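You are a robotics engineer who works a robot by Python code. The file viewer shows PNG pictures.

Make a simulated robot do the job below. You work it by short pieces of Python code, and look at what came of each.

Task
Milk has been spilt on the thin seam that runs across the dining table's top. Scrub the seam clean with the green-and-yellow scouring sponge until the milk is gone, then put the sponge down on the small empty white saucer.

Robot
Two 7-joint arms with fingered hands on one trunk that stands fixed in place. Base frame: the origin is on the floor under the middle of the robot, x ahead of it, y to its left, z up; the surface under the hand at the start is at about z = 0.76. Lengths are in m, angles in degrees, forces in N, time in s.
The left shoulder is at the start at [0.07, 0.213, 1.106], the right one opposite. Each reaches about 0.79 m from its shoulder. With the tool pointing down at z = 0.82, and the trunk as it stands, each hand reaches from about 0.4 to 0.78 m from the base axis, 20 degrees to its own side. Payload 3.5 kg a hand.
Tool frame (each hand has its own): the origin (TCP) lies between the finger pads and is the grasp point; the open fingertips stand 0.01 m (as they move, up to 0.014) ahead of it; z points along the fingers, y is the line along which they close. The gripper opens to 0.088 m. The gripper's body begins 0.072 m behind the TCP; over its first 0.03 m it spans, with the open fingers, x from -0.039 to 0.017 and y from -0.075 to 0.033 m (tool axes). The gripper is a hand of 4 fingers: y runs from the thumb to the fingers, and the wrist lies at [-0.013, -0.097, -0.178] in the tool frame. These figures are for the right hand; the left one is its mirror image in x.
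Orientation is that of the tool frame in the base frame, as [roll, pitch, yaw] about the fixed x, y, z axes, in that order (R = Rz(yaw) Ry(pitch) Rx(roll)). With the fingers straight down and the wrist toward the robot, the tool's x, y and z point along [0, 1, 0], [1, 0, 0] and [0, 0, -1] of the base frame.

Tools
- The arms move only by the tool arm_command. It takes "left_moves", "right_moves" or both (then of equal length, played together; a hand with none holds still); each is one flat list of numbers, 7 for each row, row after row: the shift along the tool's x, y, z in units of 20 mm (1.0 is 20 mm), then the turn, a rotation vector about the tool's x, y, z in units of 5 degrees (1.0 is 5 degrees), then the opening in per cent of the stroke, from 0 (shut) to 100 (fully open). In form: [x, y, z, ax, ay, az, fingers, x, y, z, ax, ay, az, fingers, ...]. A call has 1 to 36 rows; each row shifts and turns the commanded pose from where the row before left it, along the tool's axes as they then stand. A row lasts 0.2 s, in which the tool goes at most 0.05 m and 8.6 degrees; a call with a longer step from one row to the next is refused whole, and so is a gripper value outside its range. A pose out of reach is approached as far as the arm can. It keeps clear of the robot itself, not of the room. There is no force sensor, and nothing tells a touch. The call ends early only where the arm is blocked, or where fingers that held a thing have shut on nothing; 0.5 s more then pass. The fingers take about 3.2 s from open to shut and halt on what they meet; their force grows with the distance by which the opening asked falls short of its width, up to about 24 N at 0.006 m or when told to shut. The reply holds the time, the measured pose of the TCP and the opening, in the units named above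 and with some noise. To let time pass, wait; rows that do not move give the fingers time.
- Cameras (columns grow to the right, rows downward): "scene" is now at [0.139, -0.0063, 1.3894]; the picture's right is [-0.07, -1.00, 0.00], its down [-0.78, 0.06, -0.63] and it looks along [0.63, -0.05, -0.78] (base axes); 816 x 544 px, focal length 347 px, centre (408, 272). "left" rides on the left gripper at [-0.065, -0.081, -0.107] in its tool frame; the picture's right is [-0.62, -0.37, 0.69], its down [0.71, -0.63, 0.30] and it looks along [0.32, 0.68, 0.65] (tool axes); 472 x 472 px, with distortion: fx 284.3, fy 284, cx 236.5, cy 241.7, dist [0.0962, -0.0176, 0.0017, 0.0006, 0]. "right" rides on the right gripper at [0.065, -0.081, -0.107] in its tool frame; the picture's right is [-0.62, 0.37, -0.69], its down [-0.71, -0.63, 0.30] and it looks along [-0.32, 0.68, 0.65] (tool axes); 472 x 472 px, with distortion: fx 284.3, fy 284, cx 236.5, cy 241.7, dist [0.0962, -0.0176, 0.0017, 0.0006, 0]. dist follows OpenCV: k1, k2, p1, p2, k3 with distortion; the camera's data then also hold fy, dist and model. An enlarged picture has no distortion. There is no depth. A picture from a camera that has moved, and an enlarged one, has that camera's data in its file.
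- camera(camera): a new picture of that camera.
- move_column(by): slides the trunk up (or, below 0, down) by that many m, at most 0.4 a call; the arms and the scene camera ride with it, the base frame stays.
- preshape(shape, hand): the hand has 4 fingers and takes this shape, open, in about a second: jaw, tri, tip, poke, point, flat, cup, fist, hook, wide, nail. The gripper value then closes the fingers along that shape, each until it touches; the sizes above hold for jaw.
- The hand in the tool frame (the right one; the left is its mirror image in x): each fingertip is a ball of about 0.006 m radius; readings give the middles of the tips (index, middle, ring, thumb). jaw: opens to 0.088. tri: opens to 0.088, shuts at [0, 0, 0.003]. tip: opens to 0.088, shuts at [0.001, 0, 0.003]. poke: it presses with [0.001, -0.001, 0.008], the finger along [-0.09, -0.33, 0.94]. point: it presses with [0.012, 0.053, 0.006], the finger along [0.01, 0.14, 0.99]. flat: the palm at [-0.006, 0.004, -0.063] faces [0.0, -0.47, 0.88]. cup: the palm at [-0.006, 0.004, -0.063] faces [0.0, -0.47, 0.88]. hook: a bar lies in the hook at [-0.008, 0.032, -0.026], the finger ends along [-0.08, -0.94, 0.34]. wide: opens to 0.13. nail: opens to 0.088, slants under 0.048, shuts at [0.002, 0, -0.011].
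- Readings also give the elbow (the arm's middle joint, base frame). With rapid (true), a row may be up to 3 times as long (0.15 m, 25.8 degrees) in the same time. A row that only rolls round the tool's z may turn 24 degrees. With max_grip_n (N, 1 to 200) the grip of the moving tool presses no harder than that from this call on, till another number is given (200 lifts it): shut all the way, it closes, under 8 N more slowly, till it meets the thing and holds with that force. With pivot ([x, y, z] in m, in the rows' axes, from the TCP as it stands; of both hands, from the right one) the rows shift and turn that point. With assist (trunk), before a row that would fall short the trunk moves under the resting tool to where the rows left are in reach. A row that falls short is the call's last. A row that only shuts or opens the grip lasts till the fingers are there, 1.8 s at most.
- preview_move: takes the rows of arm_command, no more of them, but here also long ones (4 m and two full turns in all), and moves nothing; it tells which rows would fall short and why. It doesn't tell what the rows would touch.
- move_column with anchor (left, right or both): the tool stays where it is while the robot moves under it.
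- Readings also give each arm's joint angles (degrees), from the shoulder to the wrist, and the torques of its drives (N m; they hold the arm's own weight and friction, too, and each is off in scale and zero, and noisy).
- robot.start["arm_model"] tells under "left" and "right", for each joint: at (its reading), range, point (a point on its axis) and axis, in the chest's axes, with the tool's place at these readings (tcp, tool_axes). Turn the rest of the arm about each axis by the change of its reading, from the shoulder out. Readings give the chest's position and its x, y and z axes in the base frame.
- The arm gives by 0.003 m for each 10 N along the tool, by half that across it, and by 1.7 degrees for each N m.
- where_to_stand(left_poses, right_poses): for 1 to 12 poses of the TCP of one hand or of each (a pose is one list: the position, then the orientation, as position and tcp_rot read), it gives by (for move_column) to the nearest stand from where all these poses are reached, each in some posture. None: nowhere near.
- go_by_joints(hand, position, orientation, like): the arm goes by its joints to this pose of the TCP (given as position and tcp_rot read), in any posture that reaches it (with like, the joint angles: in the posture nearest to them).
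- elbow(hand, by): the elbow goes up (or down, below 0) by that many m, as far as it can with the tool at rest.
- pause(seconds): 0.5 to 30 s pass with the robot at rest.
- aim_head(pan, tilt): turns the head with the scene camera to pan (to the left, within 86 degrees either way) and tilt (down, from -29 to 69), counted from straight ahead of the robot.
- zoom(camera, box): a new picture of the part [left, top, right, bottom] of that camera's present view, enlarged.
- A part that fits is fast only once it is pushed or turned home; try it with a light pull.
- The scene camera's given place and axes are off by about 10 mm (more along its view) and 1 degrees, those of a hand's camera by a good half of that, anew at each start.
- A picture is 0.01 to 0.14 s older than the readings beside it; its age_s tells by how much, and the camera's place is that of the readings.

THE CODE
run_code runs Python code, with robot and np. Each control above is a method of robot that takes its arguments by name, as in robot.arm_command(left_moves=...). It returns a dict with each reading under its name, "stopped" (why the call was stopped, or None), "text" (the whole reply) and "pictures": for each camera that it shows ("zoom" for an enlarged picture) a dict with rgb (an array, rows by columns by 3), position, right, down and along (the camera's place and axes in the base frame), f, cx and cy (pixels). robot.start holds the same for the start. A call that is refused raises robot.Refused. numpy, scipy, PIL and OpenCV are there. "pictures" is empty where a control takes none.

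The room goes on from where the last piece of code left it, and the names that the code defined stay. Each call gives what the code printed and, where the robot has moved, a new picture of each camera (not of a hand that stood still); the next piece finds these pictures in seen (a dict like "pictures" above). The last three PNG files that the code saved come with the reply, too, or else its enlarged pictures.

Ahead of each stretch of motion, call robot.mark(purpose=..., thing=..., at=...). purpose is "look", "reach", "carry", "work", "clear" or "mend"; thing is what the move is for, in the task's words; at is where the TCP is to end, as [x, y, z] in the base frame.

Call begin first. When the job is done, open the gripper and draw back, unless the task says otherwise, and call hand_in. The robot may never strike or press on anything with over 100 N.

Request:
begin()

```text
The code runs in /workdir/runs/start0.
time_s: 0.0
left_position: [0.4649, 0.1514, 1.0479]
left_tcp_rot: [180.0, 0.0, 90.0]
left_opening: 0.0878
left_shape: jaw
left_fingertips: [[-0.0045, 0.0489, 0.0022], [0.0089, 0.05, 0.002], [0.0226, 0.0499, -0.0002], [-0.0003, -0.0498, 0.0015]]
left_joint angles: [150.5, 33.5, 56.3, 122.6, 62.8, -5.9, -5.3]
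left_joint torques: [7.74, -1.45, 5.29, -2.33, -0.11, 0.46, -0.04]
left_elbow: [0.213, 0.3564, 1.3227]
right_position: [0.4709, -0.3064, 0.9542]
right_tcp_rot: [-179.9, 0.0, 90.0]
right_opening: 0.0875
right_shape: jaw
right_fingertips: [[0.0047, 0.049, 0.0019], [-0.009, 0.0497, 0.0031], [-0.0227, 0.0499, 0.0008], [-0.0006, -0.0493, 0.0007]]
right_joint angles: [149.9, -8.2, -36.6, 124.9, -36.6, 5.2, -12.8]
right_joint torques: [8.79, -1.29, -1.28, -3.03, -0.3, 0.32, 0.28]
right_elbow: [0.2366, -0.1861, 1.3492]
trunk travel left (down, up): [-0.669, 0.171]
chest position: [0.0032, 0.0003, 1.1045]
chest axes: [[1.0, 0.0, -0.0027], [0.0, 1.0, -0.0001], [0.0027, 0.0001, 1.0]]
head pan, tilt: [-4.3, 51.0]
at 0 s; pictures: scene, right, left
```

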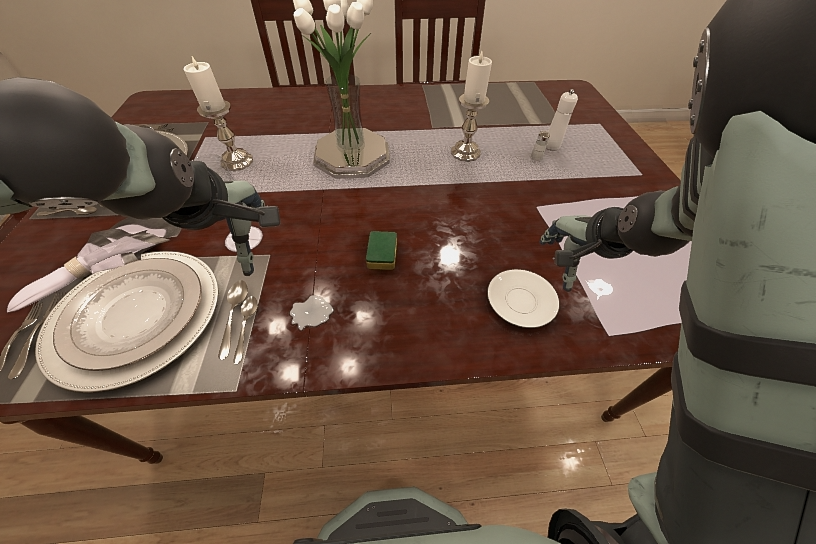

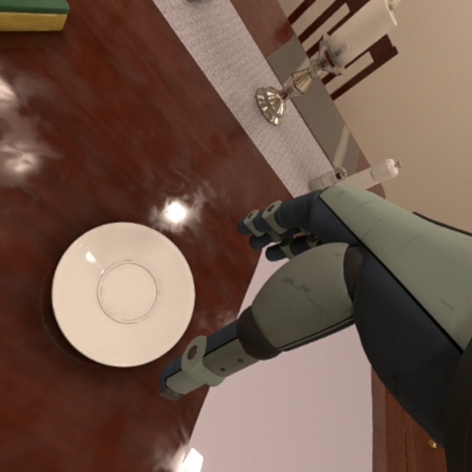

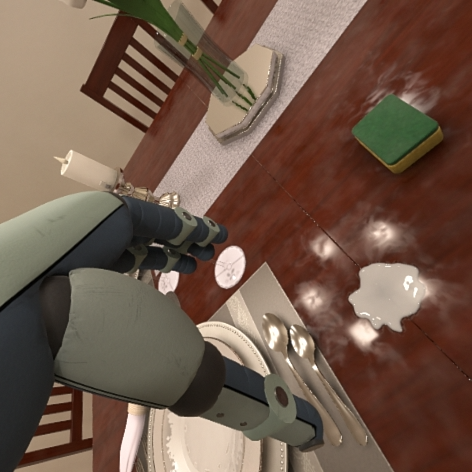

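```python
import cv2
from PIL import Image
print(robot.start.keys())
for k,p in robot.start['pictures'].items():
    print(k,{a:b for a,b in p.items() if a!='rgb'})
print(robot.start['arm_model'])
Z={}
def zm(cam,box,name):
    r=robot.zoom(camera=cam,box=box); p=r['pictures']['zoom']; Z[name]=p
    Image.fromarray(p['rgb']).save(name+'.png'); print(name,p['rgb'].shape,{a:b for a,b in p.items() if a!='rgb'}); return p
zm('scene',[335,215,435,285],'z_sp');
zm('scene',[250,260,380,360],'z_milk');
zm('left',[330,70,465,205],'z_spl');
```

```text
dict_keys(['stopped', 'text', 'time_s', 'left_position', 'left_tcp_rot', 'left_opening', 'left_shape', 'left_fingertips', 'left_joint angles', 'left_joint torques', 'left_elbow', 'right_position', 'right_tcp_rot', 'right_opening', 'right_shape', 'right_fingertips', 'right_joint angles', 'right_joint torques', 'right_elbow', 'trunk travel left (down, up)', 'chest position', 'chest axes', 'head pan, tilt', 'pictures', 'arm_model'])
scene {'position': array([ 0.139 , -0.0063,  1.3894]), 'right': array([-7.500e-02, -9.972e-01,  3.000e-04]), 'down': array([-0.7769,  0.0583, -0.6269]), 'along': array([ 0.6251, -0.0472, -0.7791]), 'f': 347.0, 'cx': 408.0, 'cy': 272.0, 'age_s': 0.075}
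right {'position': array([ 0.39  , -0.2399,  1.0602]), 'right': array([ 0.369 , -0.62  ,  0.6924]), 'down': array([-0.6314, -0.7139, -0.3026]), 'along': array([ 0.6819, -0.3256, -0.6549]), 'f': 284.3, 'cx': 236.5, 'cy': 241.7, 'fy': 284.0, 'dist': array([ 0.0962, -0.0176,  0.0017,  0.0006,  0.    ]), 'model': 'radial', 'age_s': 0.096}
left {'position': array([0.3835, 0.0851, 1.1556]), 'right': array([-0.3687, -0.62  , -0.6926]), 'down': array([-0.63  ,  0.7145, -0.3042]), 'along': array([ 0.6835,  0.3242, -0.6541]), 'f': 284.3, 'cx': 236.5, 'cy': 241.7, 'fy': 284.0, 'dist': array([ 0.0962, -0.0176,  0.0017,  0.0006,  0.    ]), 'model': 'radial', 'age_s': 0.097}
{'left': {'at': [150.48, 33.48, 56.29, 122.57, 62.84, -5.88, -5.27], 'range': [[-66.0, 170.0], [-23.0, 147.0], [-147.0, 147.0], [2.0, 144.0], [-84.0, 84.0], [-115.0, 115.0], [-172.0, 172.0]], 'point': [[0.067, 0.1453, 0.0004], [0.067, 0.2128, 0.0004], [0.1032, 0.2616, 0.0647], [0.2082, 0.3555, 0.2186], [0.3127, 0.1628, 0.1754], [0.3622, 0.1635, 0.1227], [0.3955, 0.1635, 0.0789]], 'axis': [[0.0, -1.0, -0.0001], [-0.8715, 0.0, 0.4903], [-0.409, -0.5516, -0.727], [0.5749, 0.463, -0.6747], [0.7262, 0.0913, 0.6814], [0.0731, -0.9958, 0.0555], [-0.6057, -0.0001, 0.7957]], 'slides': [False, False, False, False, False, False, False], 'tcp': [0.4599, 0.1509, -0.0547], 'tool_axes': [[0.0, 1.0, 0.0001], [1.0, 0.0, 0.0049], [0.0049, 0.0001, -1.0]]}, 'right': {'at': [149.87, -8.15, -36.61, 124.85, -36.6, 5.15, -12.82], 'range': [[-66.0, 170.0], [-23.0, 147.0], [-147.0, 147.0], [2.0, 144.0], [-84.0, 84.0], [-115.0, 115.0], [-172.0, 172.0]], 'point': [[0.067, -0.1455, 0.0003], [0.067, -0.213, 0.0003], [0.1108, -0.2004, 0.0762], [0.2343, -0.1882, 0.2439], [0.3297, -0.3199, 0.0906], [0.3682, -0.3185, 0.0295], [0.4015, -0.3185, -0.0143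]], 'axis': [[0.0, -1.0, -0.0001], [0.8663, 0.0, -0.4996], [0.4945, 0.1417, 0.8575], [0.4598, 0.7946, -0.3965], [-0.8273, 0.2211, -0.5164], [-0.1767, -0.9751, -0.1343], [0.6053, -0.0001, -0.796]], 'slides': [False, False, False, False, False, False, False], 'tcp': [0.4659, -0.3059, -0.1479], 'tool_axes': [[0.0001, 1.0, 0.0], [1.0, -0.0001, 0.0044], [0.0044, 0.0, -1.0]]}}
z_sp (544, 816, 3) {'position': array([ 0.139 , -0.0063,  1.3894]), 'right': array([-7.500e-02, -9.972e-01,  3.000e-04]), 'down': array([-0.7769,  0.0583, -0.6269]), 'along': array([ 0.6251, -0.0472, -0.7791]), 'f': 2696.3, 'cx': 586.7, 'cy': 443.0, 'age_s': 0.075}
z_milk (544, 816, 3) {'position': array([ 0.139 , -0.0063,  1.3894]), 'right': array([-7.500e-02, -9.972e-01,  3.000e-04]), 'down': array([-0.7769,  0.0583, -0.6269]), 'along': array([ 0.6251, -0.0472, -0.7791]), 'f': 1887.4, 'cx': 913.9, 'cy': 65.3, 'age_s': 0.075}
z_spl (472, 472, 3) {'position': array([0.3835, 0.0851, 1.1556]), 'right': array([-0.3687, -0.62  , -0.6926]), 'down': array([-0.63  ,  0.7145, -0.3042]), 'along': array([ 0.6835,  0.3242, -0.6541]), 'f': 1027.2, 'cx': -319.1, 'cy': 599.1, 'age_s': 0.097}
at 0 s; pictures: z_sp.png, z_milk.png, z_spl.png
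```

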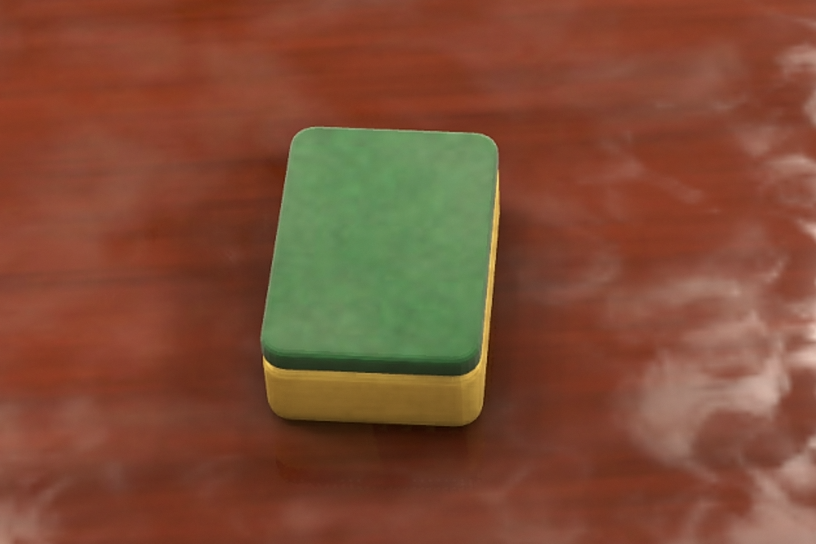

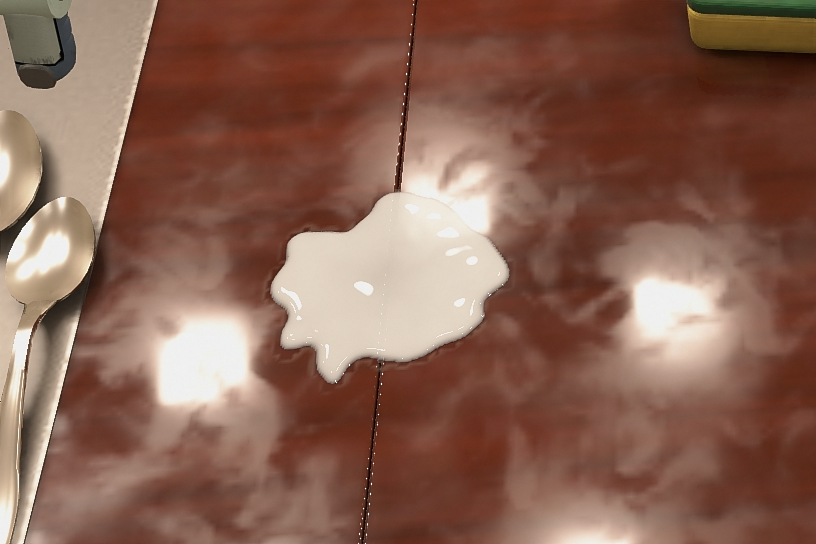

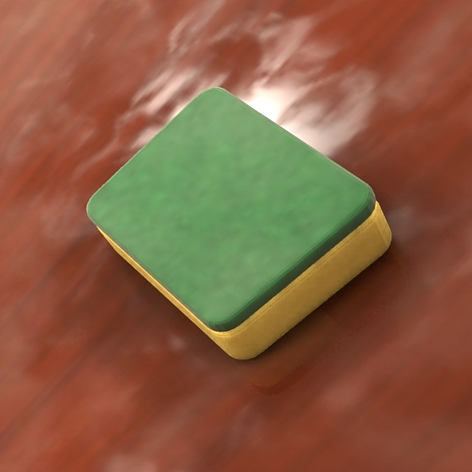

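```python
zm('scene',[470,255,580,340],'z_sau');
zm('left',[325,235,450,360],'z_milkl');
zm('right',[30,200,220,390],'z_saur');
def ray(p,u,v):
    if 'dist' in p:
        K=np.array([[p['f'],0,p['cx']],[0,p['fy'],p['cy']],[0,0,1]])
        x,y=cv2.undistortPoints(np.array([[[u,v]]],float),K,np.array(p['dist']))[0,0]
    else: x,y=(u-p['cx'])/p['f'],(v-p['cy'])/p['f']
    d=x*np.array(p['right'])+y*np.array(p['down'])+np.array(p['along'])
    return np.array(p['position']),d/np.linalg.norm(d)
def onz(p,u,v,z):
    o,d=ray(p,u,v); return o+d*(z-o[2])/d[2]
def tri(*obs):
    A=np.zeros((3,3));b=np.zeros(3);rs=[ray(*o) for o in obs]
    for o,d in rs:
        M=np.eye(3)-np.outer(d,d);A+=M;b+=M@o
    x=np.linalg.solve(A,b)
    return x,[np.linalg.norm(np.cross(x-o,d)) for o,d in rs]
np.set_printoptions(precision=4,suppress=True)
S=Z['z_sp'];L=Z['z_spl']
for a,b in [((296,126),(80,210)),((499,135),(217,81)),((480,362),(381,196)),((259,350),(220,328)),((268,420),(238,366)),((483,428),(397,241))]:
    print(tri((S,*a),(L,*b)), onz(S,*a,0.79),onz(L,*b,0.79))
```

```text
z_sau (544, 816, 3) {'position': array([ 0.139 , -0.0063,  1.3894]), 'right': array([-7.500e-02, -9.972e-01,  3.000e-04]), 'down': array([-0.7769,  0.0583, -0.6269]), 'along': array([ 0.6251, -0.0472, -0.7791]), 'f': 2220.5, 'cx': -340.8, 'cy': 108.8, 'age_s': 0.075}
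z_milkl (472, 472, 3) {'position': array([0.3835, 0.0851, 1.1556]), 'right': array([-0.3687, -0.62  , -0.6926]), 'down': array([-0.63  ,  0.7145, -0.3042]), 'along': array([ 0.6835,  0.3242, -0.6541]), 'f': 1099.7, 'cx': -325.6, 'cy': 25.7, 'age_s': 0.097}
z_saur (472, 472, 3) {'position': array([ 0.39  , -0.2399,  1.0602]), 'right': array([ 0.369 , -0.62  ,  0.6924]), 'down': array([-0.6314, -0.7139, -0.3026]), 'along': array([ 0.6819, -0.3256, -0.6549]), 'f': 720.4, 'cx': 507.3, 'cy': 105.4, 'age_s': 0.096}
(array([0.6149, 0.0295, 0.9209]), [np.float64(0.003733876592346419), np.float64(0.0037338765923466246)]) [0.7546 0.0391 0.79  ] [0.7359 0.0003 0.79  ]
(array([ 0.622 , -0.0203,  0.9069]), [np.float64(0.003853146785377826), np.float64(0.0038531467853780404)]) [ 0.7458 -0.0245  0.79  ] [ 0.7265 -0.0675  0.79  ]
(array([ 0.5578, -0.012 ,  0.899 ]), [np.float64(0.0010610183183914566), np.float64(0.001061018318391517)]) [ 0.6526 -0.0138  0.79  ] [ 0.6302 -0.0524  0.79  ]
(array([0.5465, 0.038 , 0.9226]), [np.float64(0.00013450991779615328), np.float64(0.0001345099177962753)]) [0.662  0.0507 0.79  ] [0.6395 0.0111 0.79  ]
(array([0.5543, 0.0381, 0.8906]), [np.float64(0.0019726701935658298), np.float64(0.0019726701935659525)]) [0.6352 0.0481 0.79  ] [0.6219 0.0188 0.79  ]
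(array([ 0.5601, -0.0125,  0.8733]), [np.float64(0.0003024181495352434), np.float64(0.000302418149535296)]) [ 0.6276 -0.0134  0.79  ] [ 0.6126 -0.0415  0.79  ]
at 0 s; pictures: z_sau.png, z_milkl.png, z_saur.png
```

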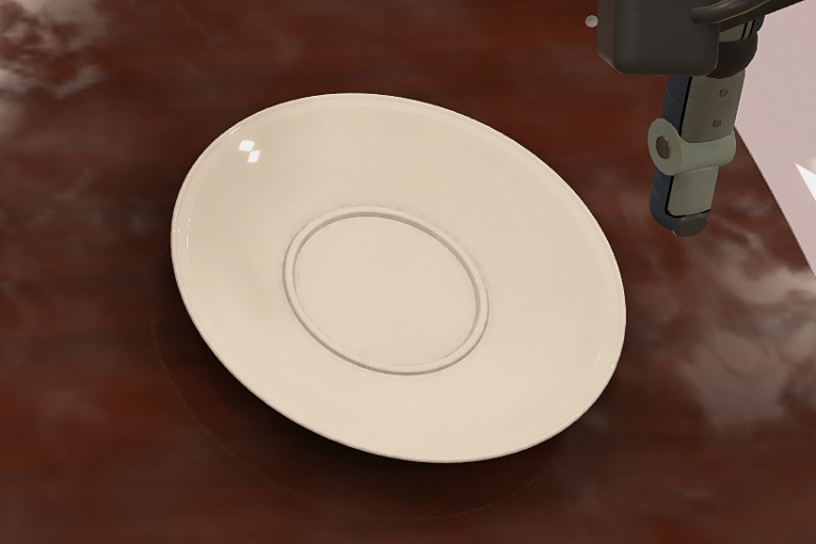

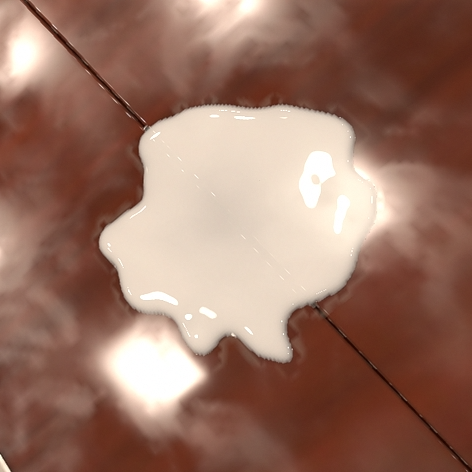

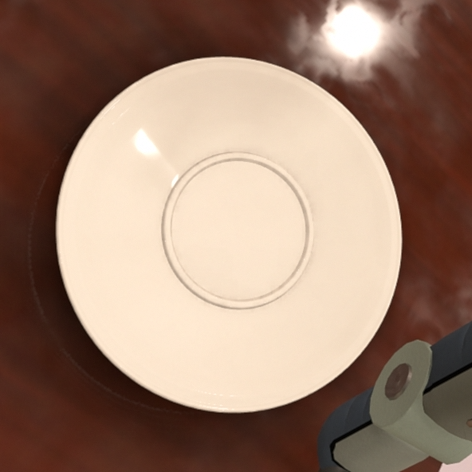

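```python
zm('right',[0,0,100,100],'z_spr');
M=Z['z_milk'];ML=Z['z_milkl']
for a,b in [((398,192),(146,128)),((381,362),(316,306)),((333,383),(289,360)),((284,347),(201,355)),((291,235),(100,240))]:
    print(tri((M,*a),(ML,*b)), onz(M,*a,0.76),onz(ML,*b,0.76))
print(tri((Z['z_sau'],385,290),(Z['z_saur'],238,230)),onz(Z['z_sau'],385,290,0.765),onz(Z['z_saur'],238,230,0.765))
P0=robot.start['pictures']
for k in P0: Image.fromarray(P0[k]['rgb']).resize((P0[k]['rgb'].shape[1]*2,P0[k]['rgb'].shape[0]*2),Image.LANCZOS).save('s_'+k+'.png') if k!='scene' else None
```

```text
z_spr (472, 472, 3) {'position': array([ 0.39  , -0.2399,  1.0602]), 'right': array([ 0.369 , -0.62  ,  0.6924]), 'down': array([-0.6314, -0.7139, -0.3026]), 'along': array([ 0.6819, -0.3256, -0.6549]), 'f': 1428.7, 'cx': 1116.4, 'cy': 1142.9, 'age_s': 0.096}
(array([0.5046, 0.1259, 0.8909]), [np.float64(0.008632574895254038), np.float64(0.008632574895253934)]) [0.5938 0.1694 0.76  ] [0.572  0.1355 0.76  ]
(array([0.4597, 0.1318, 0.8593]), [np.float64(0.00987761869441501), np.float64(0.009877618694415013)]) [0.5149 0.1683 0.76  ] [0.4907 0.1355 0.76  ]
(array([0.456 , 0.147 , 0.8534]), [np.float64(0.01057978752545286), np.float64(0.010579787525452996)]) [0.5071 0.1854 0.76  ] [0.4833 0.1531 0.76  ]
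(array([0.469 , 0.1631, 0.8551]), [np.float64(0.011089762431980415), np.float64(0.011089762431980461)]) [0.5242 0.2059 0.76  ] [0.5004 0.1737 0.76  ]
(array([0.4965, 0.1582, 0.8804]), [np.float64(0.01122954560251743), np.float64(0.011229545602517457)]) [0.5759 0.21   0.76  ] [0.552  0.1752 0.76  ]
(array([ 0.5454, -0.3023,  0.7418]), [np.float64(0.01492230581563112), np.float64(0.014922305815631082)]) [ 0.543  -0.2834  0.765 ] [ 0.5228 -0.3063  0.765 ]
at 0 s; pictures: z_spr.png, s_right.png, s_left.png
```

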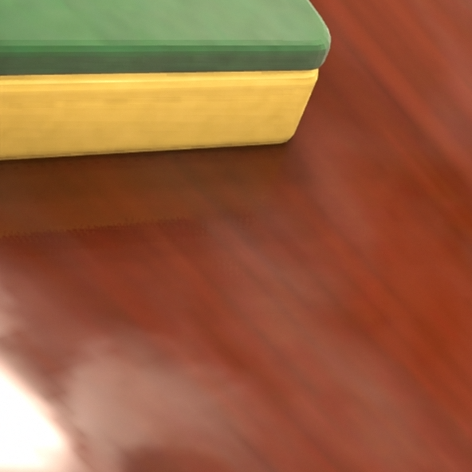

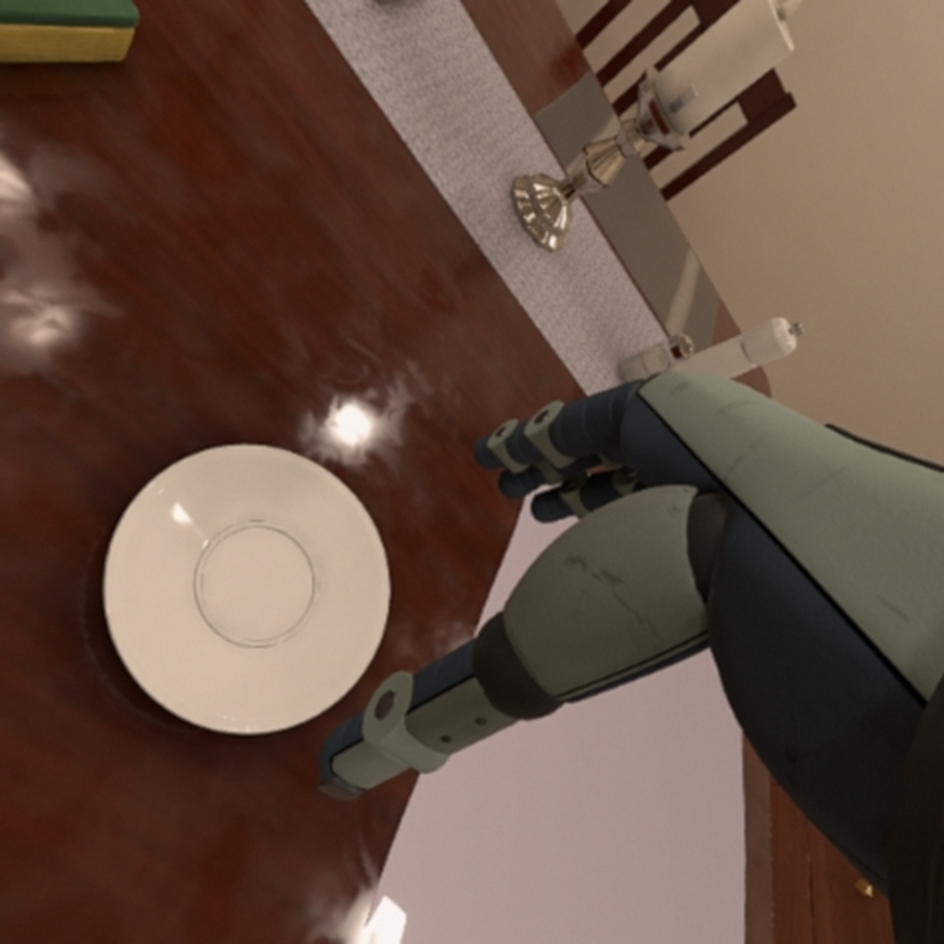

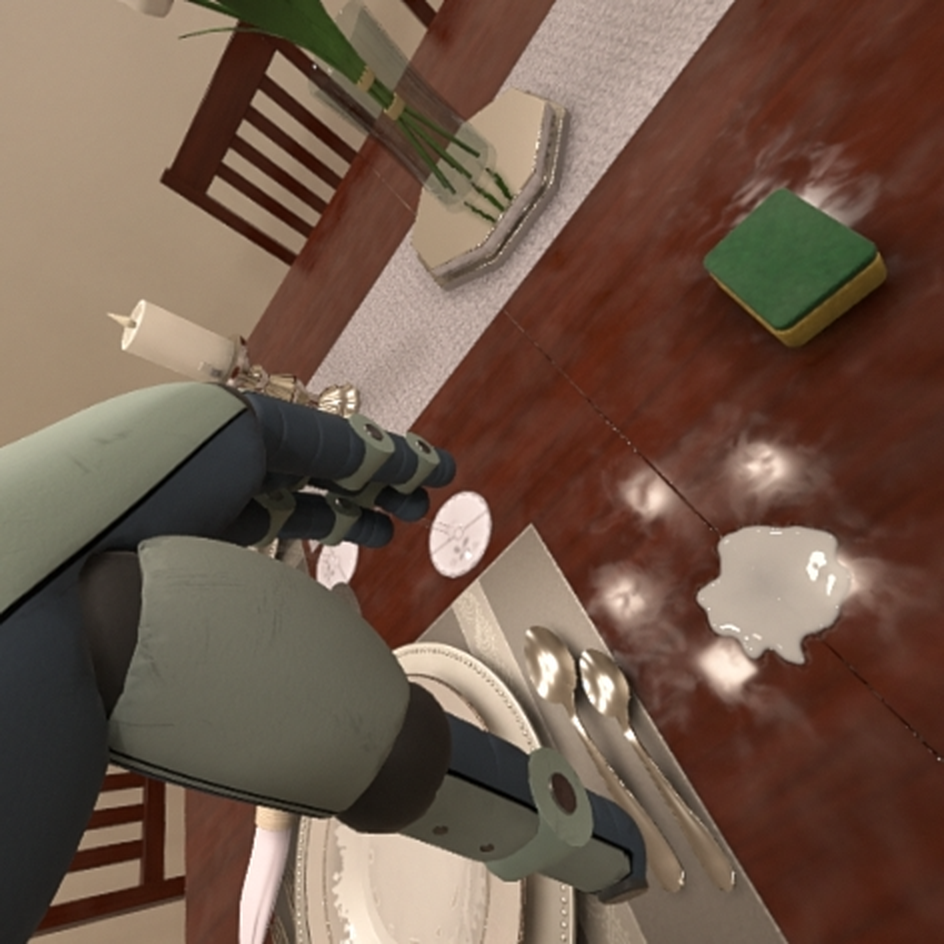

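```python
zm('scene',[170,150,350,290],'z_glass');
zm('left',[100,160,290,350],'z_glassl');
zm('scene',[510,205,630,300],'z_rh');
R_=Z['z_spr']
print(onz(R_,293,143,0.76),onz(R_,0,159,0.76),onz(R_,335,40,0.79))
print(tri((R_,335,40),(L,217,81)))
```

```text
z_glass (544, 816, 3) {'position': array([ 0.139 , -0.0063,  1.3894]), 'right': array([-0.075 , -0.9972,  0.0003]), 'down': array([-0.7769,  0.0583, -0.6269]), 'along': array([ 0.6251, -0.0472, -0.7791]), 'f': 1348.2, 'cx': 983.1, 'cy': 474.1, 'age_s': 0.075}
z_glassl (472, 472, 3) {'position': array([0.3835, 0.0851, 1.1556]), 'right': array([-0.3687, -0.62  , -0.6926]), 'down': array([-0.63  ,  0.7145, -0.3042]), 'along': array([ 0.6835,  0.3242, -0.6541]), 'f': 714.6, 'cx': 337.2, 'cy': 203.9, 'age_s': 0.097}
z_rh (544, 816, 3) {'position': array([ 0.139 , -0.0063,  1.3894]), 'right': array([-0.075 , -0.9972,  0.0003]), 'down': array([-0.7769,  0.0583, -0.6269]), 'along': array([ 0.6251, -0.0472, -0.7791]), 'f': 1986.8, 'cx': -519.7, 'cy': 383.7, 'age_s': 0.075}
[ 0.7148 -0.0505  0.76  ] [ 0.6418 -0.0422  0.76  ] [ 0.7168 -0.0492  0.79  ]
(array([ 0.7052, -0.0587,  0.8057]), [np.float64(0.004832507737575847), np.float64(0.004832507737575507)])
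at 0 s; pictures: z_glass.png, z_glassl.png, z_rh.png
```

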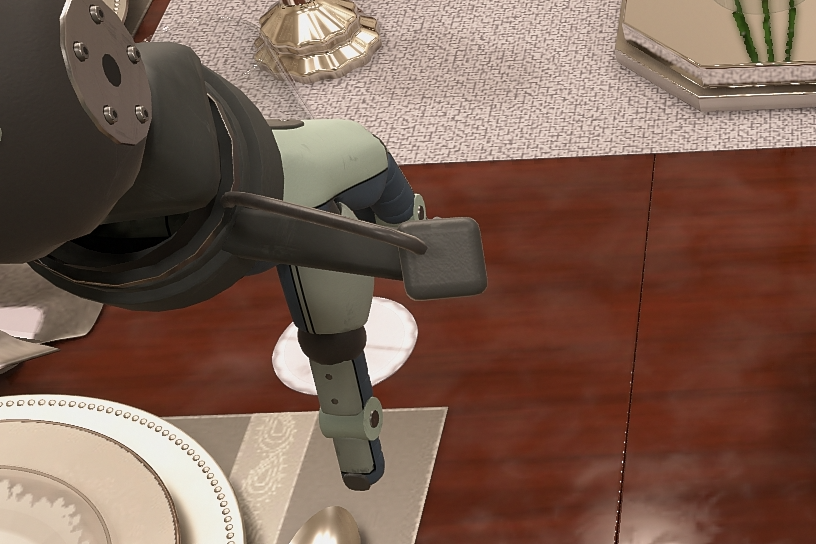

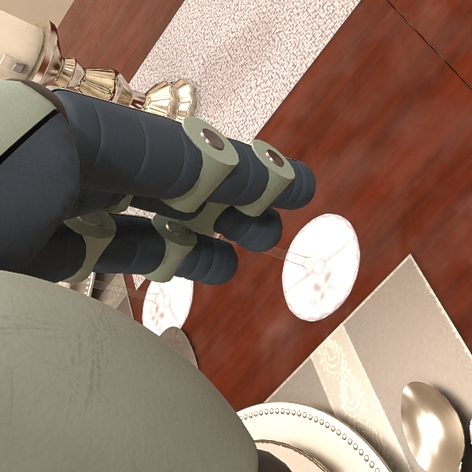

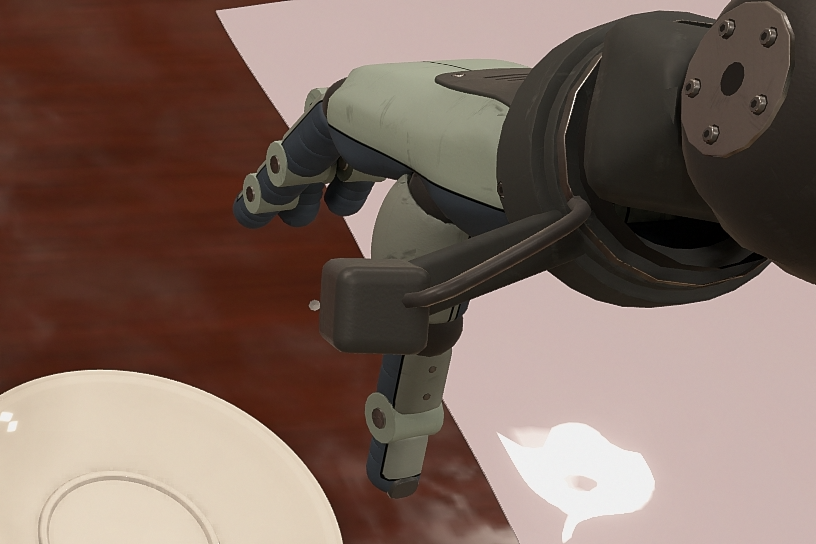

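```python
zm('right',[220,160,340,280],'z_rf');
zm('scene',[430,40,660,195],'z_far');
zm('right',[230,0,430,200],'z_farr');
```

```text
z_rf (472, 472, 3) {'position': array([ 0.39  , -0.2399,  1.0602]), 'right': array([ 0.369 , -0.62  ,  0.6924]), 'down': array([-0.6314, -0.7139, -0.3026]), 'along': array([ 0.6819, -0.3256, -0.6549]), 'f': 1123.5, 'cx': 66.7, 'cy': 321.0, 'age_s': 0.096}
z_far (544, 816, 3) {'position': array([ 0.139 , -0.0063,  1.3894]), 'right': array([-0.075 , -0.9972,  0.0003]), 'down': array([-0.7769,  0.0583, -0.6269]), 'along': array([ 0.6251, -0.0472, -0.7791]), 'f': 1217.7, 'cx': -72.8, 'cy': 814.2, 'age_s': 0.075}
z_farr (472, 472, 3) {'position': array([ 0.39  , -0.2399,  1.0602]), 'right': array([ 0.369 , -0.62  ,  0.6924]), 'down': array([-0.6314, -0.7139, -0.3026]), 'along': array([ 0.6819, -0.3256, -0.6549]), 'f': 697.2, 'cx': 15.8, 'cy': 567.5, 'age_s': 0.096}
at 0 s; pictures: z_rf.png, z_far.png, z_farr.png
```

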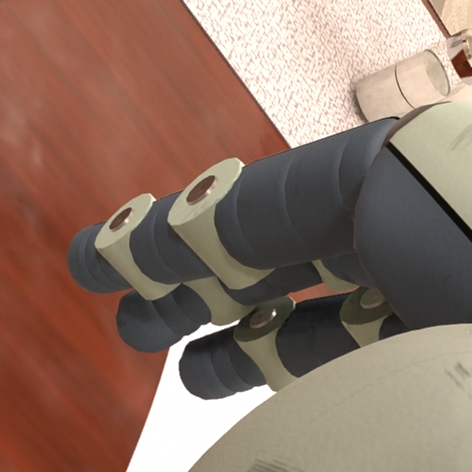

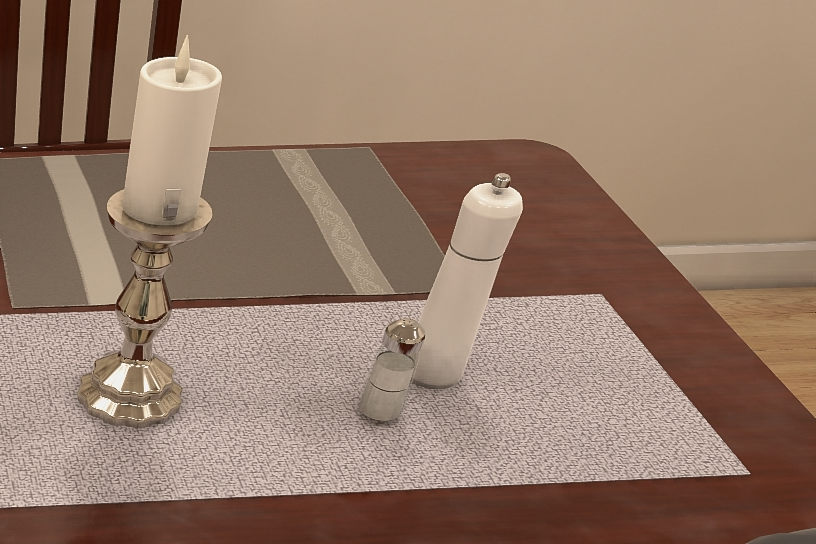

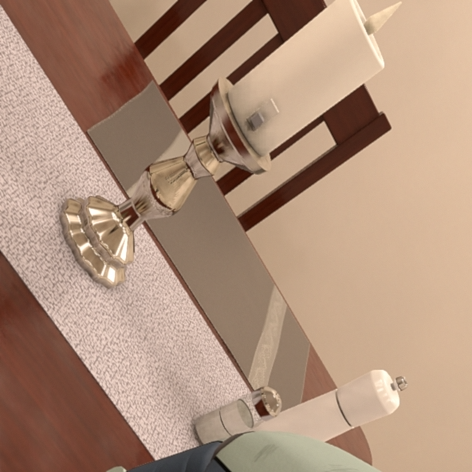

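```python
from scipy.spatial.transform import Rotation as Ro
from scipy.optimize import least_squares
st=robot.start
def pose(r,h): return np.array(r[h+'_position']),Ro.from_euler('xyz',r[h+'_tcp_rot'],degrees=True).as_matrix()
def tips(r,h):
    p,R=pose(r,h); return p+np.array(r[h+'_fingertips'])@R.T
def corr(p,c):
    A=np.array([p['right'],p['down'],p['along']]).T
    q=dict(p); q['position']=np.array(p['position'])+A@c[:3]
    B=A@Ro.from_rotvec(c[3:6]).as_matrix()
    q['right'],q['down'],q['along']=B.T
    return q
def proj(p,X):
    A=np.array([p['right'],p['down'],p['along']]); c=A@(np.array(X)-p['position']); x,y=c[0]/c[2],c[1]/c[2]
    if 'dist' in p:
        k1,k2,p1,p2,k3=p['dist']; r2=x*x+y*y; s=1+k1*r2+k2*r2*r2
        x,y=x*s+2*p1*x*y+p2*(r2+2*x*x),y*s+p1*(r2+2*y*y)+2*p2*x*y
        return np.array([p['f']*x+p['cx'],p['fy']*y+p['cy']])
    return np.array([p['f']*x+p['cx'],p['f']*y+p['cy']])
tl,tr=tips(st,'left'),tips(st,'right')
for n,T in [('z_rh',tr),('z_rf',tr),('z_glass',tl),('z_glassl',tl)]:
    print(n,[proj(Z[n],t).round() for t in T])
Z['s0']=P0['scene'];Z['l0']=P0['left'];Z['r0']=P0['right']
cam={'z_sp':0,'z_milk':0,'z_sau':0,'z_glass':0,'z_rh':0,'z_far':0,'s0':0,'z_spl':1,'z_milkl':1,'z_glassl':1,'l0':1,'z_saur':2,'z_spr':2,'z_rf':2,'z_farr':2,'r0':2}
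feats=[ # (height over table or None, obs)
 (0,[('z_milk',398,192),('z_milkl',146,128)]),(0,[('z_milk',381,362),('z_milkl',316,306)]),(0,[('z_milk',333,383),('z_milkl',289,360)]),(0,[('z_milk',284,347),('z_milkl',201,355)]),(0,[('z_milk',291,235),('z_milkl',100,240)]),
 (0.006,[('z_sau',385,289),('z_saur',238,230)]),
 (0.002,[('z_glass',448,407),('z_glassl',411,253)]),
 (0,[('z_glass',655,153),('l0',251.5,155.5)]),
 (None,[('z_far',187,35),('z_farr',402,1)]),
 (None,[('z_far',502,180),('z_farr',401,383)]),
 (0.002,[('z_far',12,307),('z_farr',86,131)]),
 (None,[('s0',192,55),('l0',54,158)]),
]
known=[(tr[0],'z_rh',250,210),(tr[1],'z_rh',299,208),(tr[2],'z_rh',346,198),(tr[3],'z_rh',386,475),(tl[3],'z_glass',366,466),
 (tl[0],'z_glassl',292,185),(tl[1],'z_glassl',258,228),(tl[2],'z_glassl',215,262),
 (tr[0],'z_rf',101,260),(tr[1],'z_rf',148,320),(tr[2],'z_rf',211,368)]
def solve(verbose=True):
    X0=[ (onz(Z[o[-1][0]],o[-1][1],o[-1][2],0.76) if h is not None else tri(*[(Z[a],u,v) for a,u,v in o])[0]) for h,o in feats]
    def res(x):
        C=x[:18].reshape(3,6); zt=x[18]; X=x[19:].reshape(-1,3); r=[]
        r+=list(C[0]/np.array([.008,.008,.015,.015,.015,.015]))
        for i in (1,2): r+=list(C[i]/np.array([.005,.005,.008,.009,.009,.009]))
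        r.append((zt-0.76)/0.006)
        for (h,o),P in zip(feats,X):
            if h is not None: r.append((P[2]-zt-h)/0.001)
            for a,u,v in o: r+=list((proj(corr(Z[a],C[cam[a]]),P)-[u,v])/Z[a]['f']/0.002)
        for P,a,u,v in known:
            d=np.linalg.norm(P-Z[a]['position'])
            r+=list((proj(corr(Z[a],C[cam[a]]),P)-[u,v])/Z[a]['f']*d/0.002)
        return np.array(r)
    s=least_squares(res,np.r_[np.zeros(18),0.76,np.ravel(X0)])
    cov=np.linalg.inv(s.jac.T@s.jac); sd=np.sqrt(np.diag(cov))
    if verbose:
        print('cost',s.cost); print(s.x[:18].reshape(3,6)); print('zt',s.x[18],sd[18]); print(np.c_[s.x[19:].reshape(-1,3),sd[19:].reshape(-1,3)])
    return s.x[:18].reshape(3,6),s.x[18]
C,zt=solve()
def cz(n): return corr(Z[n],C[cam[n]])
for a,b in [((296,126),(80,210)),((499,135),(217,81)),((480,362),(381,196)),((259,350),(220,328))]:
    print(onz(cz('z_sp'),*a,zt+0.03),onz(cz('z_spl'),*b,zt+0.03))
for a,b in [((268,420),(238,366)),((483,428),(397,241))]:
    print(onz(cz('z_sp'),*a,zt),onz(cz('z_spl'),*b,zt))
print(onz(cz('z_spr'),293,143,zt),onz(cz('z_spr'),0,159,zt),onz(cz('z_spr'),335,40,zt+.03))
print('glass',onz(cz('z_glassl'),320,268,zt))
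```

```text
z_rh [array([372., 253.]), array([414., 251.]), array([461., 243.]), array([524., 519.])]
z_rf [array([139., 288.]), array([184., 348.]), array([243., 401.]), array([-137.,  919.])]
z_glass [array([490., 292.]), array([453., 292.]), array([413., 289.]), array([429., 504.])]
z_glassl [array([297., 186.]), array([264., 220.]), array([227., 255.]), array([481., 582.])]
cost 12.752849576607508
[[ 0.0173  0.0072 -0.0127 -0.0108  0.0178 -0.0015]
 [ 0.0009 -0.0019  0.0089 -0.0093  0.0001  0.0073]
 [ 0.0034  0.0031 -0.0052 -0.0107  0.0107  0.0076]]
zt 0.7607769453898705 0.005030533289212769
[[ 0.5719  0.1391  0.7607  0.0042  0.0025  0.0051]
 [ 0.4925  0.1389  0.7608  0.0035  0.0024  0.0051]
 [ 0.4852  0.1562  0.7608  0.0035  0.0025  0.0051]
 [ 0.502   0.1765  0.7608  0.0037  0.0027  0.0051]
 [ 0.5526  0.1783  0.7608  0.0041  0.0027  0.0051]
 [ 0.5203 -0.3136  0.7668  0.0037  0.0025  0.0051]
 [ 0.6975  0.2498  0.7627  0.0057  0.0038  0.0051]
 [ 0.9363  0.1395  0.7608  0.0088  0.0034  0.0051]
 [ 1.0897 -0.2983  1.055   0.0111  0.0037  0.0034]
 [ 1.1129 -0.5885  0.9359  0.0167  0.0095  0.0061]
 [ 1.2466 -0.212   0.7627  0.0134  0.0039  0.0051]
 [ 1.0763  0.4053  1.0589  0.018   0.0089  0.0061]]
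[0.7298 0.0082 0.7908] [0.7303 0.0072 0.7908]
[ 0.7214 -0.055   0.7908] [ 0.7208 -0.0585  0.7908]
[ 0.6293 -0.0435  0.7908] [ 0.6279 -0.0444  0.7908]
[0.6386 0.0206 0.7908] [0.6371 0.0173 0.7908]
[0.6364 0.0204 0.7608] [0.6393 0.0197 0.7608]
[ 0.6286 -0.0439  0.7608] [ 0.6293 -0.044   0.7608]
[ 0.719  -0.0573  0.7608] [ 0.6449 -0.0479  0.7608] [ 0.7215 -0.0556  0.7908]
glass [0.7579 0.3252 0.7608]
at 0 s; pictures: none, as the robot has not moved
```

```python
from scipy.spatial.transform import Slerp
def Rm(e): return Ro.from_euler('xyz',e,degrees=True).as_matrix()
def rows_from(p,R,poses):
    out=[]
    for q,Q,g in poses:
        d=R.T@(np.array(q)-p)/0.02; w=np.degrees(Ro.from_matrix(R.T@Q).as_rotvec())/5
        out+=[float(x) for x in (*d,*w,g)]; p,R=np.array(q),Q
    return out
pr,Rr=pose(st,'right'); pl,Rl=pose(st,'left')
for name,ps in {'len':[[0.679,-0.012,0.86,180,0,82.5],[0.679,-0.012,0.778,180,0,82.5],[0.60,0.145,0.775,180,0,90],[0.45,0.145,0.775,180,0,90],[0.52,-0.31,0.79,180,0,80]],
                'wid':[[0.679,-0.019,0.778,180,0,172.5]]}.items():
    print(name,robot.where_to_stand(right_poses=ps)['text'])
ps=[([0.679,-0.012,0.86],Rm([180,0,82.5]),100),([0.679,-0.012,0.778],Rm([180,0,82.5]),100),([0.66,0.02,0.83],Rm([180,0,85]),100),([0.60,0.145,0.80],Rm([180,0,90]),100),([0.60,0.145,0.775],Rm([180,0,90]),100),([0.53,0.145,0.775],Rm([180,0,90]),100),([0.45,0.145,0.775],Rm([180,0,90]),100),([0.45,0.145,0.83],Rm([180,0,90]),100),([0.52,-0.31,0.83],Rm([180,0,85]),100)]
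print(robot.preview_move(right_moves=rows_from(pr,Rr,ps))['text'])
# milk outline and saucer rim
def outline(p,mask):
    cs,_=cv2.findContours(mask.astype(np.uint8),cv2.RETR_EXTERNAL,cv2.CHAIN_APPROX_NONE); return max(cs,key=cv2.contourArea)[:,0,:]
for n in ['z_sau','z_saur']:
    im=Z[n]['rgb'].astype(int); c=outline(Z[n],im[...,1]>150)
    for z in (0.77,0.775,0.78,0.785):
        W=np.array([onz(cz(n),u,v,z) for u,v in c[::5]])[:,:2]
        s=least_squares(lambda x:np.linalg.norm(W-x[:2],axis=1)-x[2],[.52,-.31,.07],loss='soft_l1',f_scale=.001); print(n,z,s.x)
print(np.array([onz(cz('z_milkl'),u,v,zt) for u,v in [(146,128),(200,105),(290,105),(350,125),(378,205),(350,280),(289,360),(201,355),(130,305),(100,240)]]))
print('edge',onz(cz('s0'),305,396,zt),onz(cz('s0'),600,370,zt),'mat',onz(cz('s0'),237,390,zt))
```

```text
len by: None
wid by: None
right hand would fall short: row 4, 9 (row 4: the arm would meet the robot's body; short by 0.008 m and 0.0 degrees; another posture of the arm reaches the last pose; with assist the robot looks for a place from which the rows are in reach)
right fingertips at the last pose, as now bent (base frame): [[0.569, -0.309, 0.83], [0.568, -0.323, 0.829], [0.567, -0.337, 0.832], [0.47, -0.305, 0.83]]
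z_sau 0.77 [ 0.5271 -0.3187  0.0757]
z_sau 0.775 [ 0.5239 -0.3163  0.0751]
z_sau 0.78 [ 0.5207 -0.3139  0.0745]
z_sau 0.785 [ 0.5175 -0.3115  0.0739]
z_saur 0.77 [ 0.5274 -0.3172  0.0763]
z_saur 0.775 [ 0.525  -0.3159  0.075 ]
z_saur 0.78 [ 0.5226 -0.3147  0.0737]
z_saur 0.785 [ 0.5202 -0.3134  0.0724]
[[0.572  0.139  0.7608]
 [0.565  0.1202 0.7608]
 [0.5446 0.1    0.7608]
 [0.5274 0.0923 0.7608]
 [0.5039 0.1044 0.7608]
 [0.4923 0.1261 0.7608]
 [0.4852 0.1563 0.7608]
 [0.502  0.1766 0.7608]
 [0.5286 0.1845 0.7608]
 [0.5525 0.178  0.7608]]
edge [0.3501 0.1354 0.7608] [ 0.3552 -0.4217  0.7608] mat [0.3709 0.2594 0.7608]
at 0 s; pictures: scene
```

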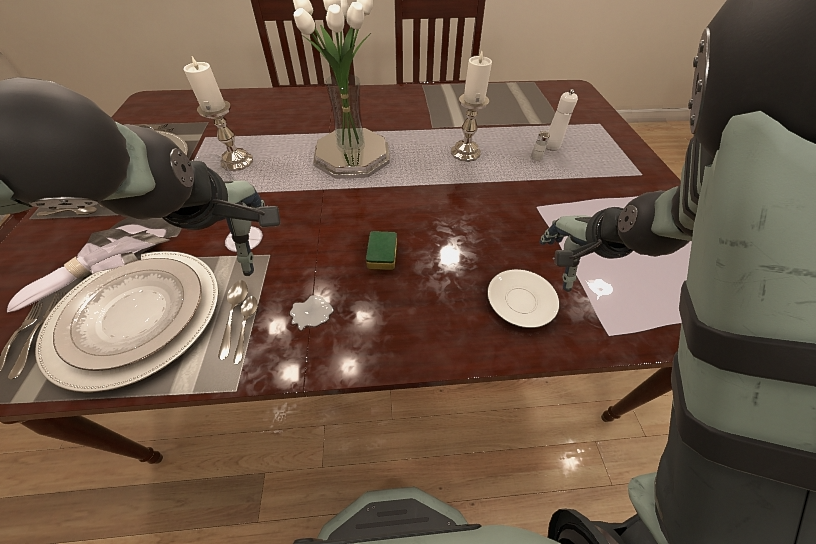

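```python
for p in [[0.679,-0.012,0.778,180,0,82.5],[0.60,0.145,0.775,180,0,90],[0.45,0.145,0.775,180,0,90],[0.60,0.145,0.775,180,0,120],[0.45,0.145,0.775,180,0,120],[0.52,-0.31,0.79,180,0,80]]:
    print(p,robot.where_to_stand(right_poses=[p])['text'])
for yaw in (90,105,120,135):
  for lp in ([0.44,0.30,1.07],):
    ps=[([0.679,-0.012,0.86],Rm([180,0,82.5]),100),([0.679,-0.012,0.778],Rm([180,0,82.5]),100),([0.66,0.02,0.83],Rm([180,0,85]),100)]
    ps+=[(q,Rm([180,0,yaw]),100) for q in ([0.63,0.145,0.80],[0.63,0.145,0.775],[0.53,0.145,0.775],[0.44,0.145,0.775],[0.44,0.18,0.775],[0.53,0.18,0.775],[0.60,0.18,0.775],[0.60,0.11,0.775],[0.45,0.11,0.775],[0.45,0.11,0.83],[0.48,-0.05,0.83])]
    ps+=[([0.52,-0.31,0.83],Rm([180,0,85]),100)]
    print(yaw,robot.preview_move(right_moves=rows_from(pr,Rr,ps),left_moves=rows_from(pl,Rl,[(lp,Rl,100)]*len(ps)))['text'])
```

```text
[0.679, -0.012, 0.778, 180, 0, 82.5] by: -0.1
[0.6, 0.145, 0.775, 180, 0, 90] by: None
[0.45, 0.145, 0.775, 180, 0, 90] by: 0.0
[0.6, 0.145, 0.775, 180, 0, 120] by: None
[0.45, 0.145, 0.775, 180, 0, 120] by: 0.0
[0.52, -0.31, 0.79, 180, 0, 80] by: 0.0
90 right hand would fall short: row 4, 5, 8, 9, 10, 15 (row 4: joint 2 at its end (1 is at the shoulder); short by 0.084 m and 4.0 degrees; another posture of the arm reaches the last pose; with assist the robot looks for a place from which the rows are in reach)
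left fingertips at the last pose, as now bent (base frame): [[0.489, 0.295, 1.069], [0.49, 0.309, 1.068], [0.49, 0.323, 1.071], [0.39, 0.3, 1.07]]
right fingertips at the last pose, as now bent (base frame): [[0.569, -0.309, 0.83], [0.568, -0.323, 0.829], [0.567, -0.337, 0.832], [0.47, -0.305, 0.83]]
105 right hand would fall short: row 4, 5, 10 (row 4: the arm would meet the robot's body; short by 0.013 m and 2.0 degrees; another posture of the arm reaches the last pose; with assist the robot looks for a place from which the rows are in reach)
left fingertips at the last pose, as now bent (base frame): [[0.489, 0.295, 1.069], [0.49, 0.309, 1.068], [0.49, 0.323, 1.071], [0.39, 0.3, 1.07]]
right fingertips at the last pose, as now bent (base frame): [[0.569, -0.309, 0.83], [0.568, -0.323, 0.829], [0.567, -0.337, 0.832], [0.47, -0.305, 0.83]]
120 right hand would fall short: row 4, 5, 10 (row 4: joint 2 at its end (1 is at the shoulder); short by 0.016 m and 4.0 degrees; another posture of the arm reaches the last pose; with assist the robot looks for a place from which the rows are in reach)
left fingertips at the last pose, as now bent (base frame): [[0.489, 0.295, 1.069], [0.49, 0.309, 1.068], [0.49, 0.323, 1.071], [0.39, 0.3, 1.07]]
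right fingertips at the last pose, as now bent (base frame): [[0.569, -0.309, 0.83], [0.568, -0.323, 0.829], [0.567, -0.337, 0.832], [0.47, -0.305, 0.83]]
135 right hand would fall short: row 4, 5, 10 (row 4: joint 2 at its end (1 is at the shoulder); short by 0.006 m and 2.0 degrees; another posture of the arm reaches the last pose; with assist the robot looks for a place from which the rows are in reach)
left fingertips at the last pose, as now bent (base frame): [[0.489, 0.295, 1.069], [0.49, 0.309, 1.068], [0.49, 0.323, 1.071], [0.39, 0.3, 1.07]]
right fingertips at the last pose, as now bent (base frame): [[0.569, -0.309, 0.83], [0.568, -0.323, 0.829], [0.567, -0.337, 0.832], [0.47, -0.305, 0.83]]
at 0 s; pictures: scene
```

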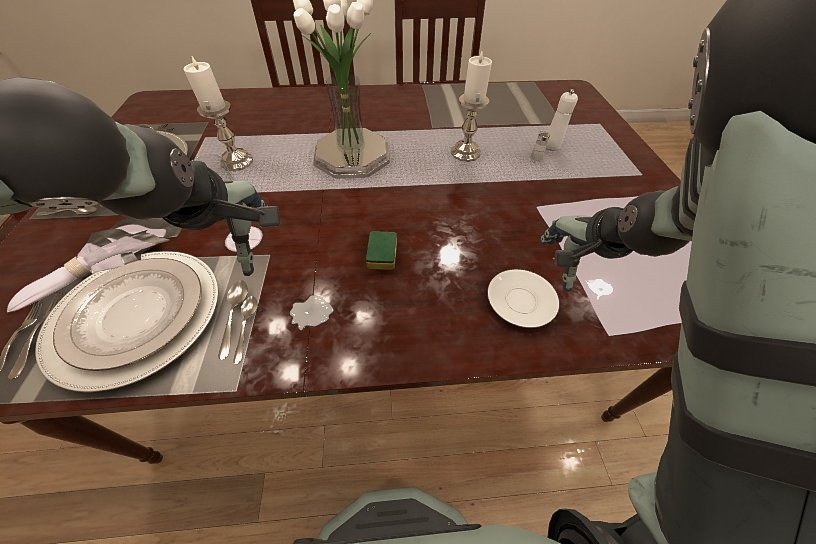

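```python
R0=Rm([180,0,90])
def RA(yaw,lean,back=0): return Rm([0,0,yaw])@R0@Rm([0,lean,0])@Rm([back,0,0])
for lean in (12,16,20):
  for yaw in (0,10):
    Rg=RA(-7.5,lean);Rw=RA(yaw,lean)
    ps=[([0.58,-0.16,0.92],RA(-4,lean/2),100),([0.679,-0.012,0.86],Rg,100),([0.679,-0.012,0.78],Rg,100),([0.66,0.0,0.82],Rg,100),([0.58,0.08,0.82],Rw,100)]
    ps+=[(q,Rw,100) for q in ([0.53,0.145,0.81],[0.53,0.145,0.778],[0.60,0.145,0.778],[0.63,0.145,0.778],[0.53,0.145,0.778],[0.44,0.145,0.778],[0.44,0.18,0.778],[0.53,0.18,0.778],[0.60,0.18,0.778],[0.60,0.11,0.778],[0.45,0.11,0.778],[0.45,0.11,0.83],[0.48,-0.0,0.83],[0.5,-0.1,0.83],[0.51,-0.2,0.83])]
    ps+=[([0.52,-0.31,0.83],RA(-10,lean),100),([0.52,-0.31,0.79],RA(-10,lean),100)]
    print(lean,yaw,robot.preview_move(right_moves=rows_from(pr,Rr,ps))['text'].split('\n')[0])
```

```text
12 0 right hand would fall short: row 9, 14 (row 9: the arm would meet the robot's body; short by 0.006 m and 0.0 degrees; another posture of the arm reaches the last pose; with assist the robot looks for a place from which the rows are in reach)
12 10 every row is in reach
16 0 every row is in reach
16 10 every row is in reach
20 0 every row is in reach
20 10 every row is in reach
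at 0 s; pictures: scene
```

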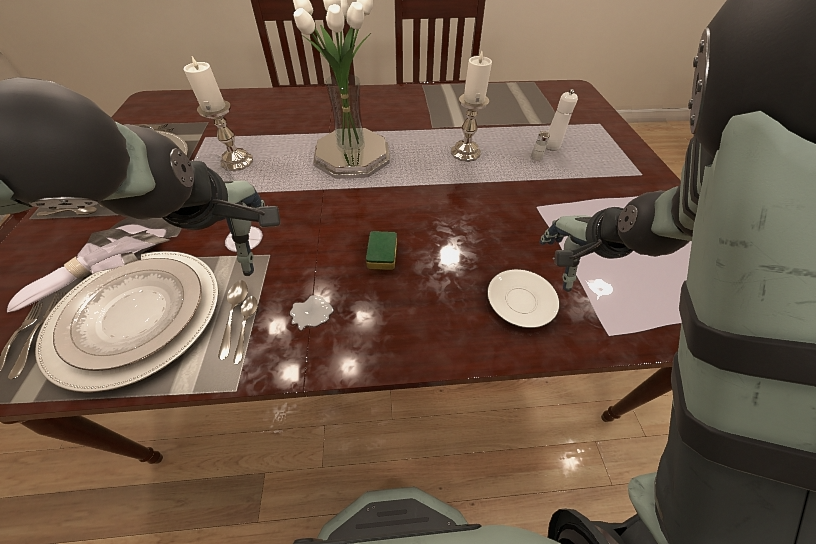

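```python
from scipy.interpolate import CubicSpline
cmd={'p':pr.copy(),'R':Rr.copy(),'g':100}
def bez(pts,t):
    P=[np.array(p,float) for p in pts]
    while len(P)>1: P=[(1-t)*a+t*b for a,b in zip(P,P[1:])]
    return P[0]
def ease(n,ramp=2):
    w=np.array([min(1,(i+1)/(ramp+1),(n-i)/(ramp+1)) for i in range(n)]); return np.cumsum(w)/w.sum()
def curve(ctrl,Rend=None,g=None,n=None,step=0.04,p0=None,R0_=None,ramp=2):
    p0=cmd['p'] if p0 is None else p0; Ra=cmd['R'] if R0_ is None else R0_
    Rend=Ra if Rend is None else Rend; g=cmd['g'] if g is None else g
    T=np.linspace(0,1,300); Q=np.array([bez([p0]+list(ctrl),t) for t in T]); s=np.r_[0,np.cumsum(np.linalg.norm(np.diff(Q,axis=0),axis=1))]
    n=n or int(np.ceil(s[-1]/step))+ramp
    sl=Slerp([0,1],Ro.from_matrix([Ra,Rend]))
    return [(np.array([np.interp(f*s[-1],s,Q[:,k]) for k in range(3)]),sl(min(f,1)).as_matrix(),g) for f in ease(n,ramp)]
log=[]
def show(r):
    p,R=pose(r,'right')
    print('t',r['time_s'],'stop',r['stopped'],'p',p,'err mm',((p-cmd['p'])*1000).round(1),'rot err',np.degrees(Ro.from_matrix(R@cmd['R'].T).as_rotvec()).round(2),'open',r['right_opening'])
    print('  tips',r['right_fingertips'],'\n  q',r['right_joint angles'],'tq',r['right_joint torques'],'chest',r['chest position'])
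def run(ps,**kw):
    r=robot.arm_command(right_moves=rows_from(cmd['p'],cmd['R'],ps),**kw)
    cmd['p'],cmd['R'],cmd['g']=np.array(ps[-1][0]),ps[-1][1],ps[-1][2]
    log.append((dict(cmd),r)); show(r); return r
LEAN=16
hov=[0.677,-0.016,0.835]
robot.mark(purpose='reach',thing='green-and-yellow scouring sponge',at=[0.679,-0.014,0.78])
r=robot.preshape(shape='wide',hand='right'); show(r)
r=run(curve([[0.66,-0.04,0.93],hov],RA(-7.5,LEAN),g=95,step=0.045))
print(r['text']); print(r['pictures'].keys())
```

```text
t 0.9 stop None p [ 0.4711 -0.3062  0.9547] err mm [0.2 0.2 0.5] rot err [0. 0. 0.] open 0.129
  tips [[0.0049, 0.0692, -0.0111], [-0.0086, 0.0696, -0.0112], [-0.0231, 0.0703, -0.0138], [0.0003, -0.0691, -0.0123]] 
  q [149.9, -8.2, -36.6, 124.8, -36.6, 5.0, -12.7] tq [8.61, -0.89, -1.48, -3.08, -0.27, 0.39, 0.24] chest [0.0033, 0.0003, 1.1045]
t 4.3 stop None p [ 0.676  -0.017   0.8355] err mm [-1.  -1.   0.5] rot err [0. 0. 0.] open 0.1228
  tips [[0.0054, 0.0663, -0.0104], [-0.0097, 0.0677, -0.0074], [-0.0226, 0.0681, -0.0116], [-0.0002, -0.0683, -0.0107]] 
  q [111.8, -14.5, 8.5, 64.2, 4.6, -6.8, 26.4] tq [15.44, 2.8, 1.18, -4.04, -0.07, 0.39, 0.27] chest [0.0043, 0.0022, 1.1064]
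time_s: 4.3
left_position: [0.4661, 0.1512, 1.0474]
left_tcp_rot: [-179.9, 0.1, 90.0]
left_opening: 0.0878
left_shape: jaw
left_fingertips: [[-0.0045, 0.0489, 0.0022], [0.0089, 0.05, 0.002], [0.0226, 0.0499, -0.0002], [-0.0003, -0.0498, 0.0015]]
left_joint angles: [150.6, 33.5, 56.3, 122.7, 62.9, -5.9, -5.2]
left_joint torques: [7.56, -1.94, 5.32, -2.32, -0.11, 0.48, -0.02]
left_elbow: [0.2123, 0.3563, 1.3256]
right_position: [0.676, -0.017, 0.8355]
right_tcp_rot: [-180.0, -16.0, 82.5]
right_opening: 0.1228
right_shape: wide
right_fingertips: [[0.0054, 0.0663, -0.0104], [-0.0097, 0.0677, -0.0074], [-0.0226, 0.0681, -0.0116], [-0.0002, -0.0683, -0.0107]]
right_joint angles: [111.8, -14.5, 8.5, 64.2, 4.6, -6.8, 26.4]
right_joint torques: [15.44, 2.8, 1.18, -4.04, -0.07, 0.39, 0.27]
right_elbow: [0.3451, -0.1369, 1.1853]
right joints allow a turn about the tool's z of: [40.0, -60.0]
trunk travel left (down, up): [-0.669, 0.171]
chest position: [0.0043, 0.0022, 1.1064]
chest axes: [[1.0, 0.0, -0.0034], [0.0, 1.0, -0.0008], [0.0034, 0.0008, 1.0]]
head pan, tilt: [-4.3, 51.0]
dict_keys([])
at 4 s; pictures: scene, right
```

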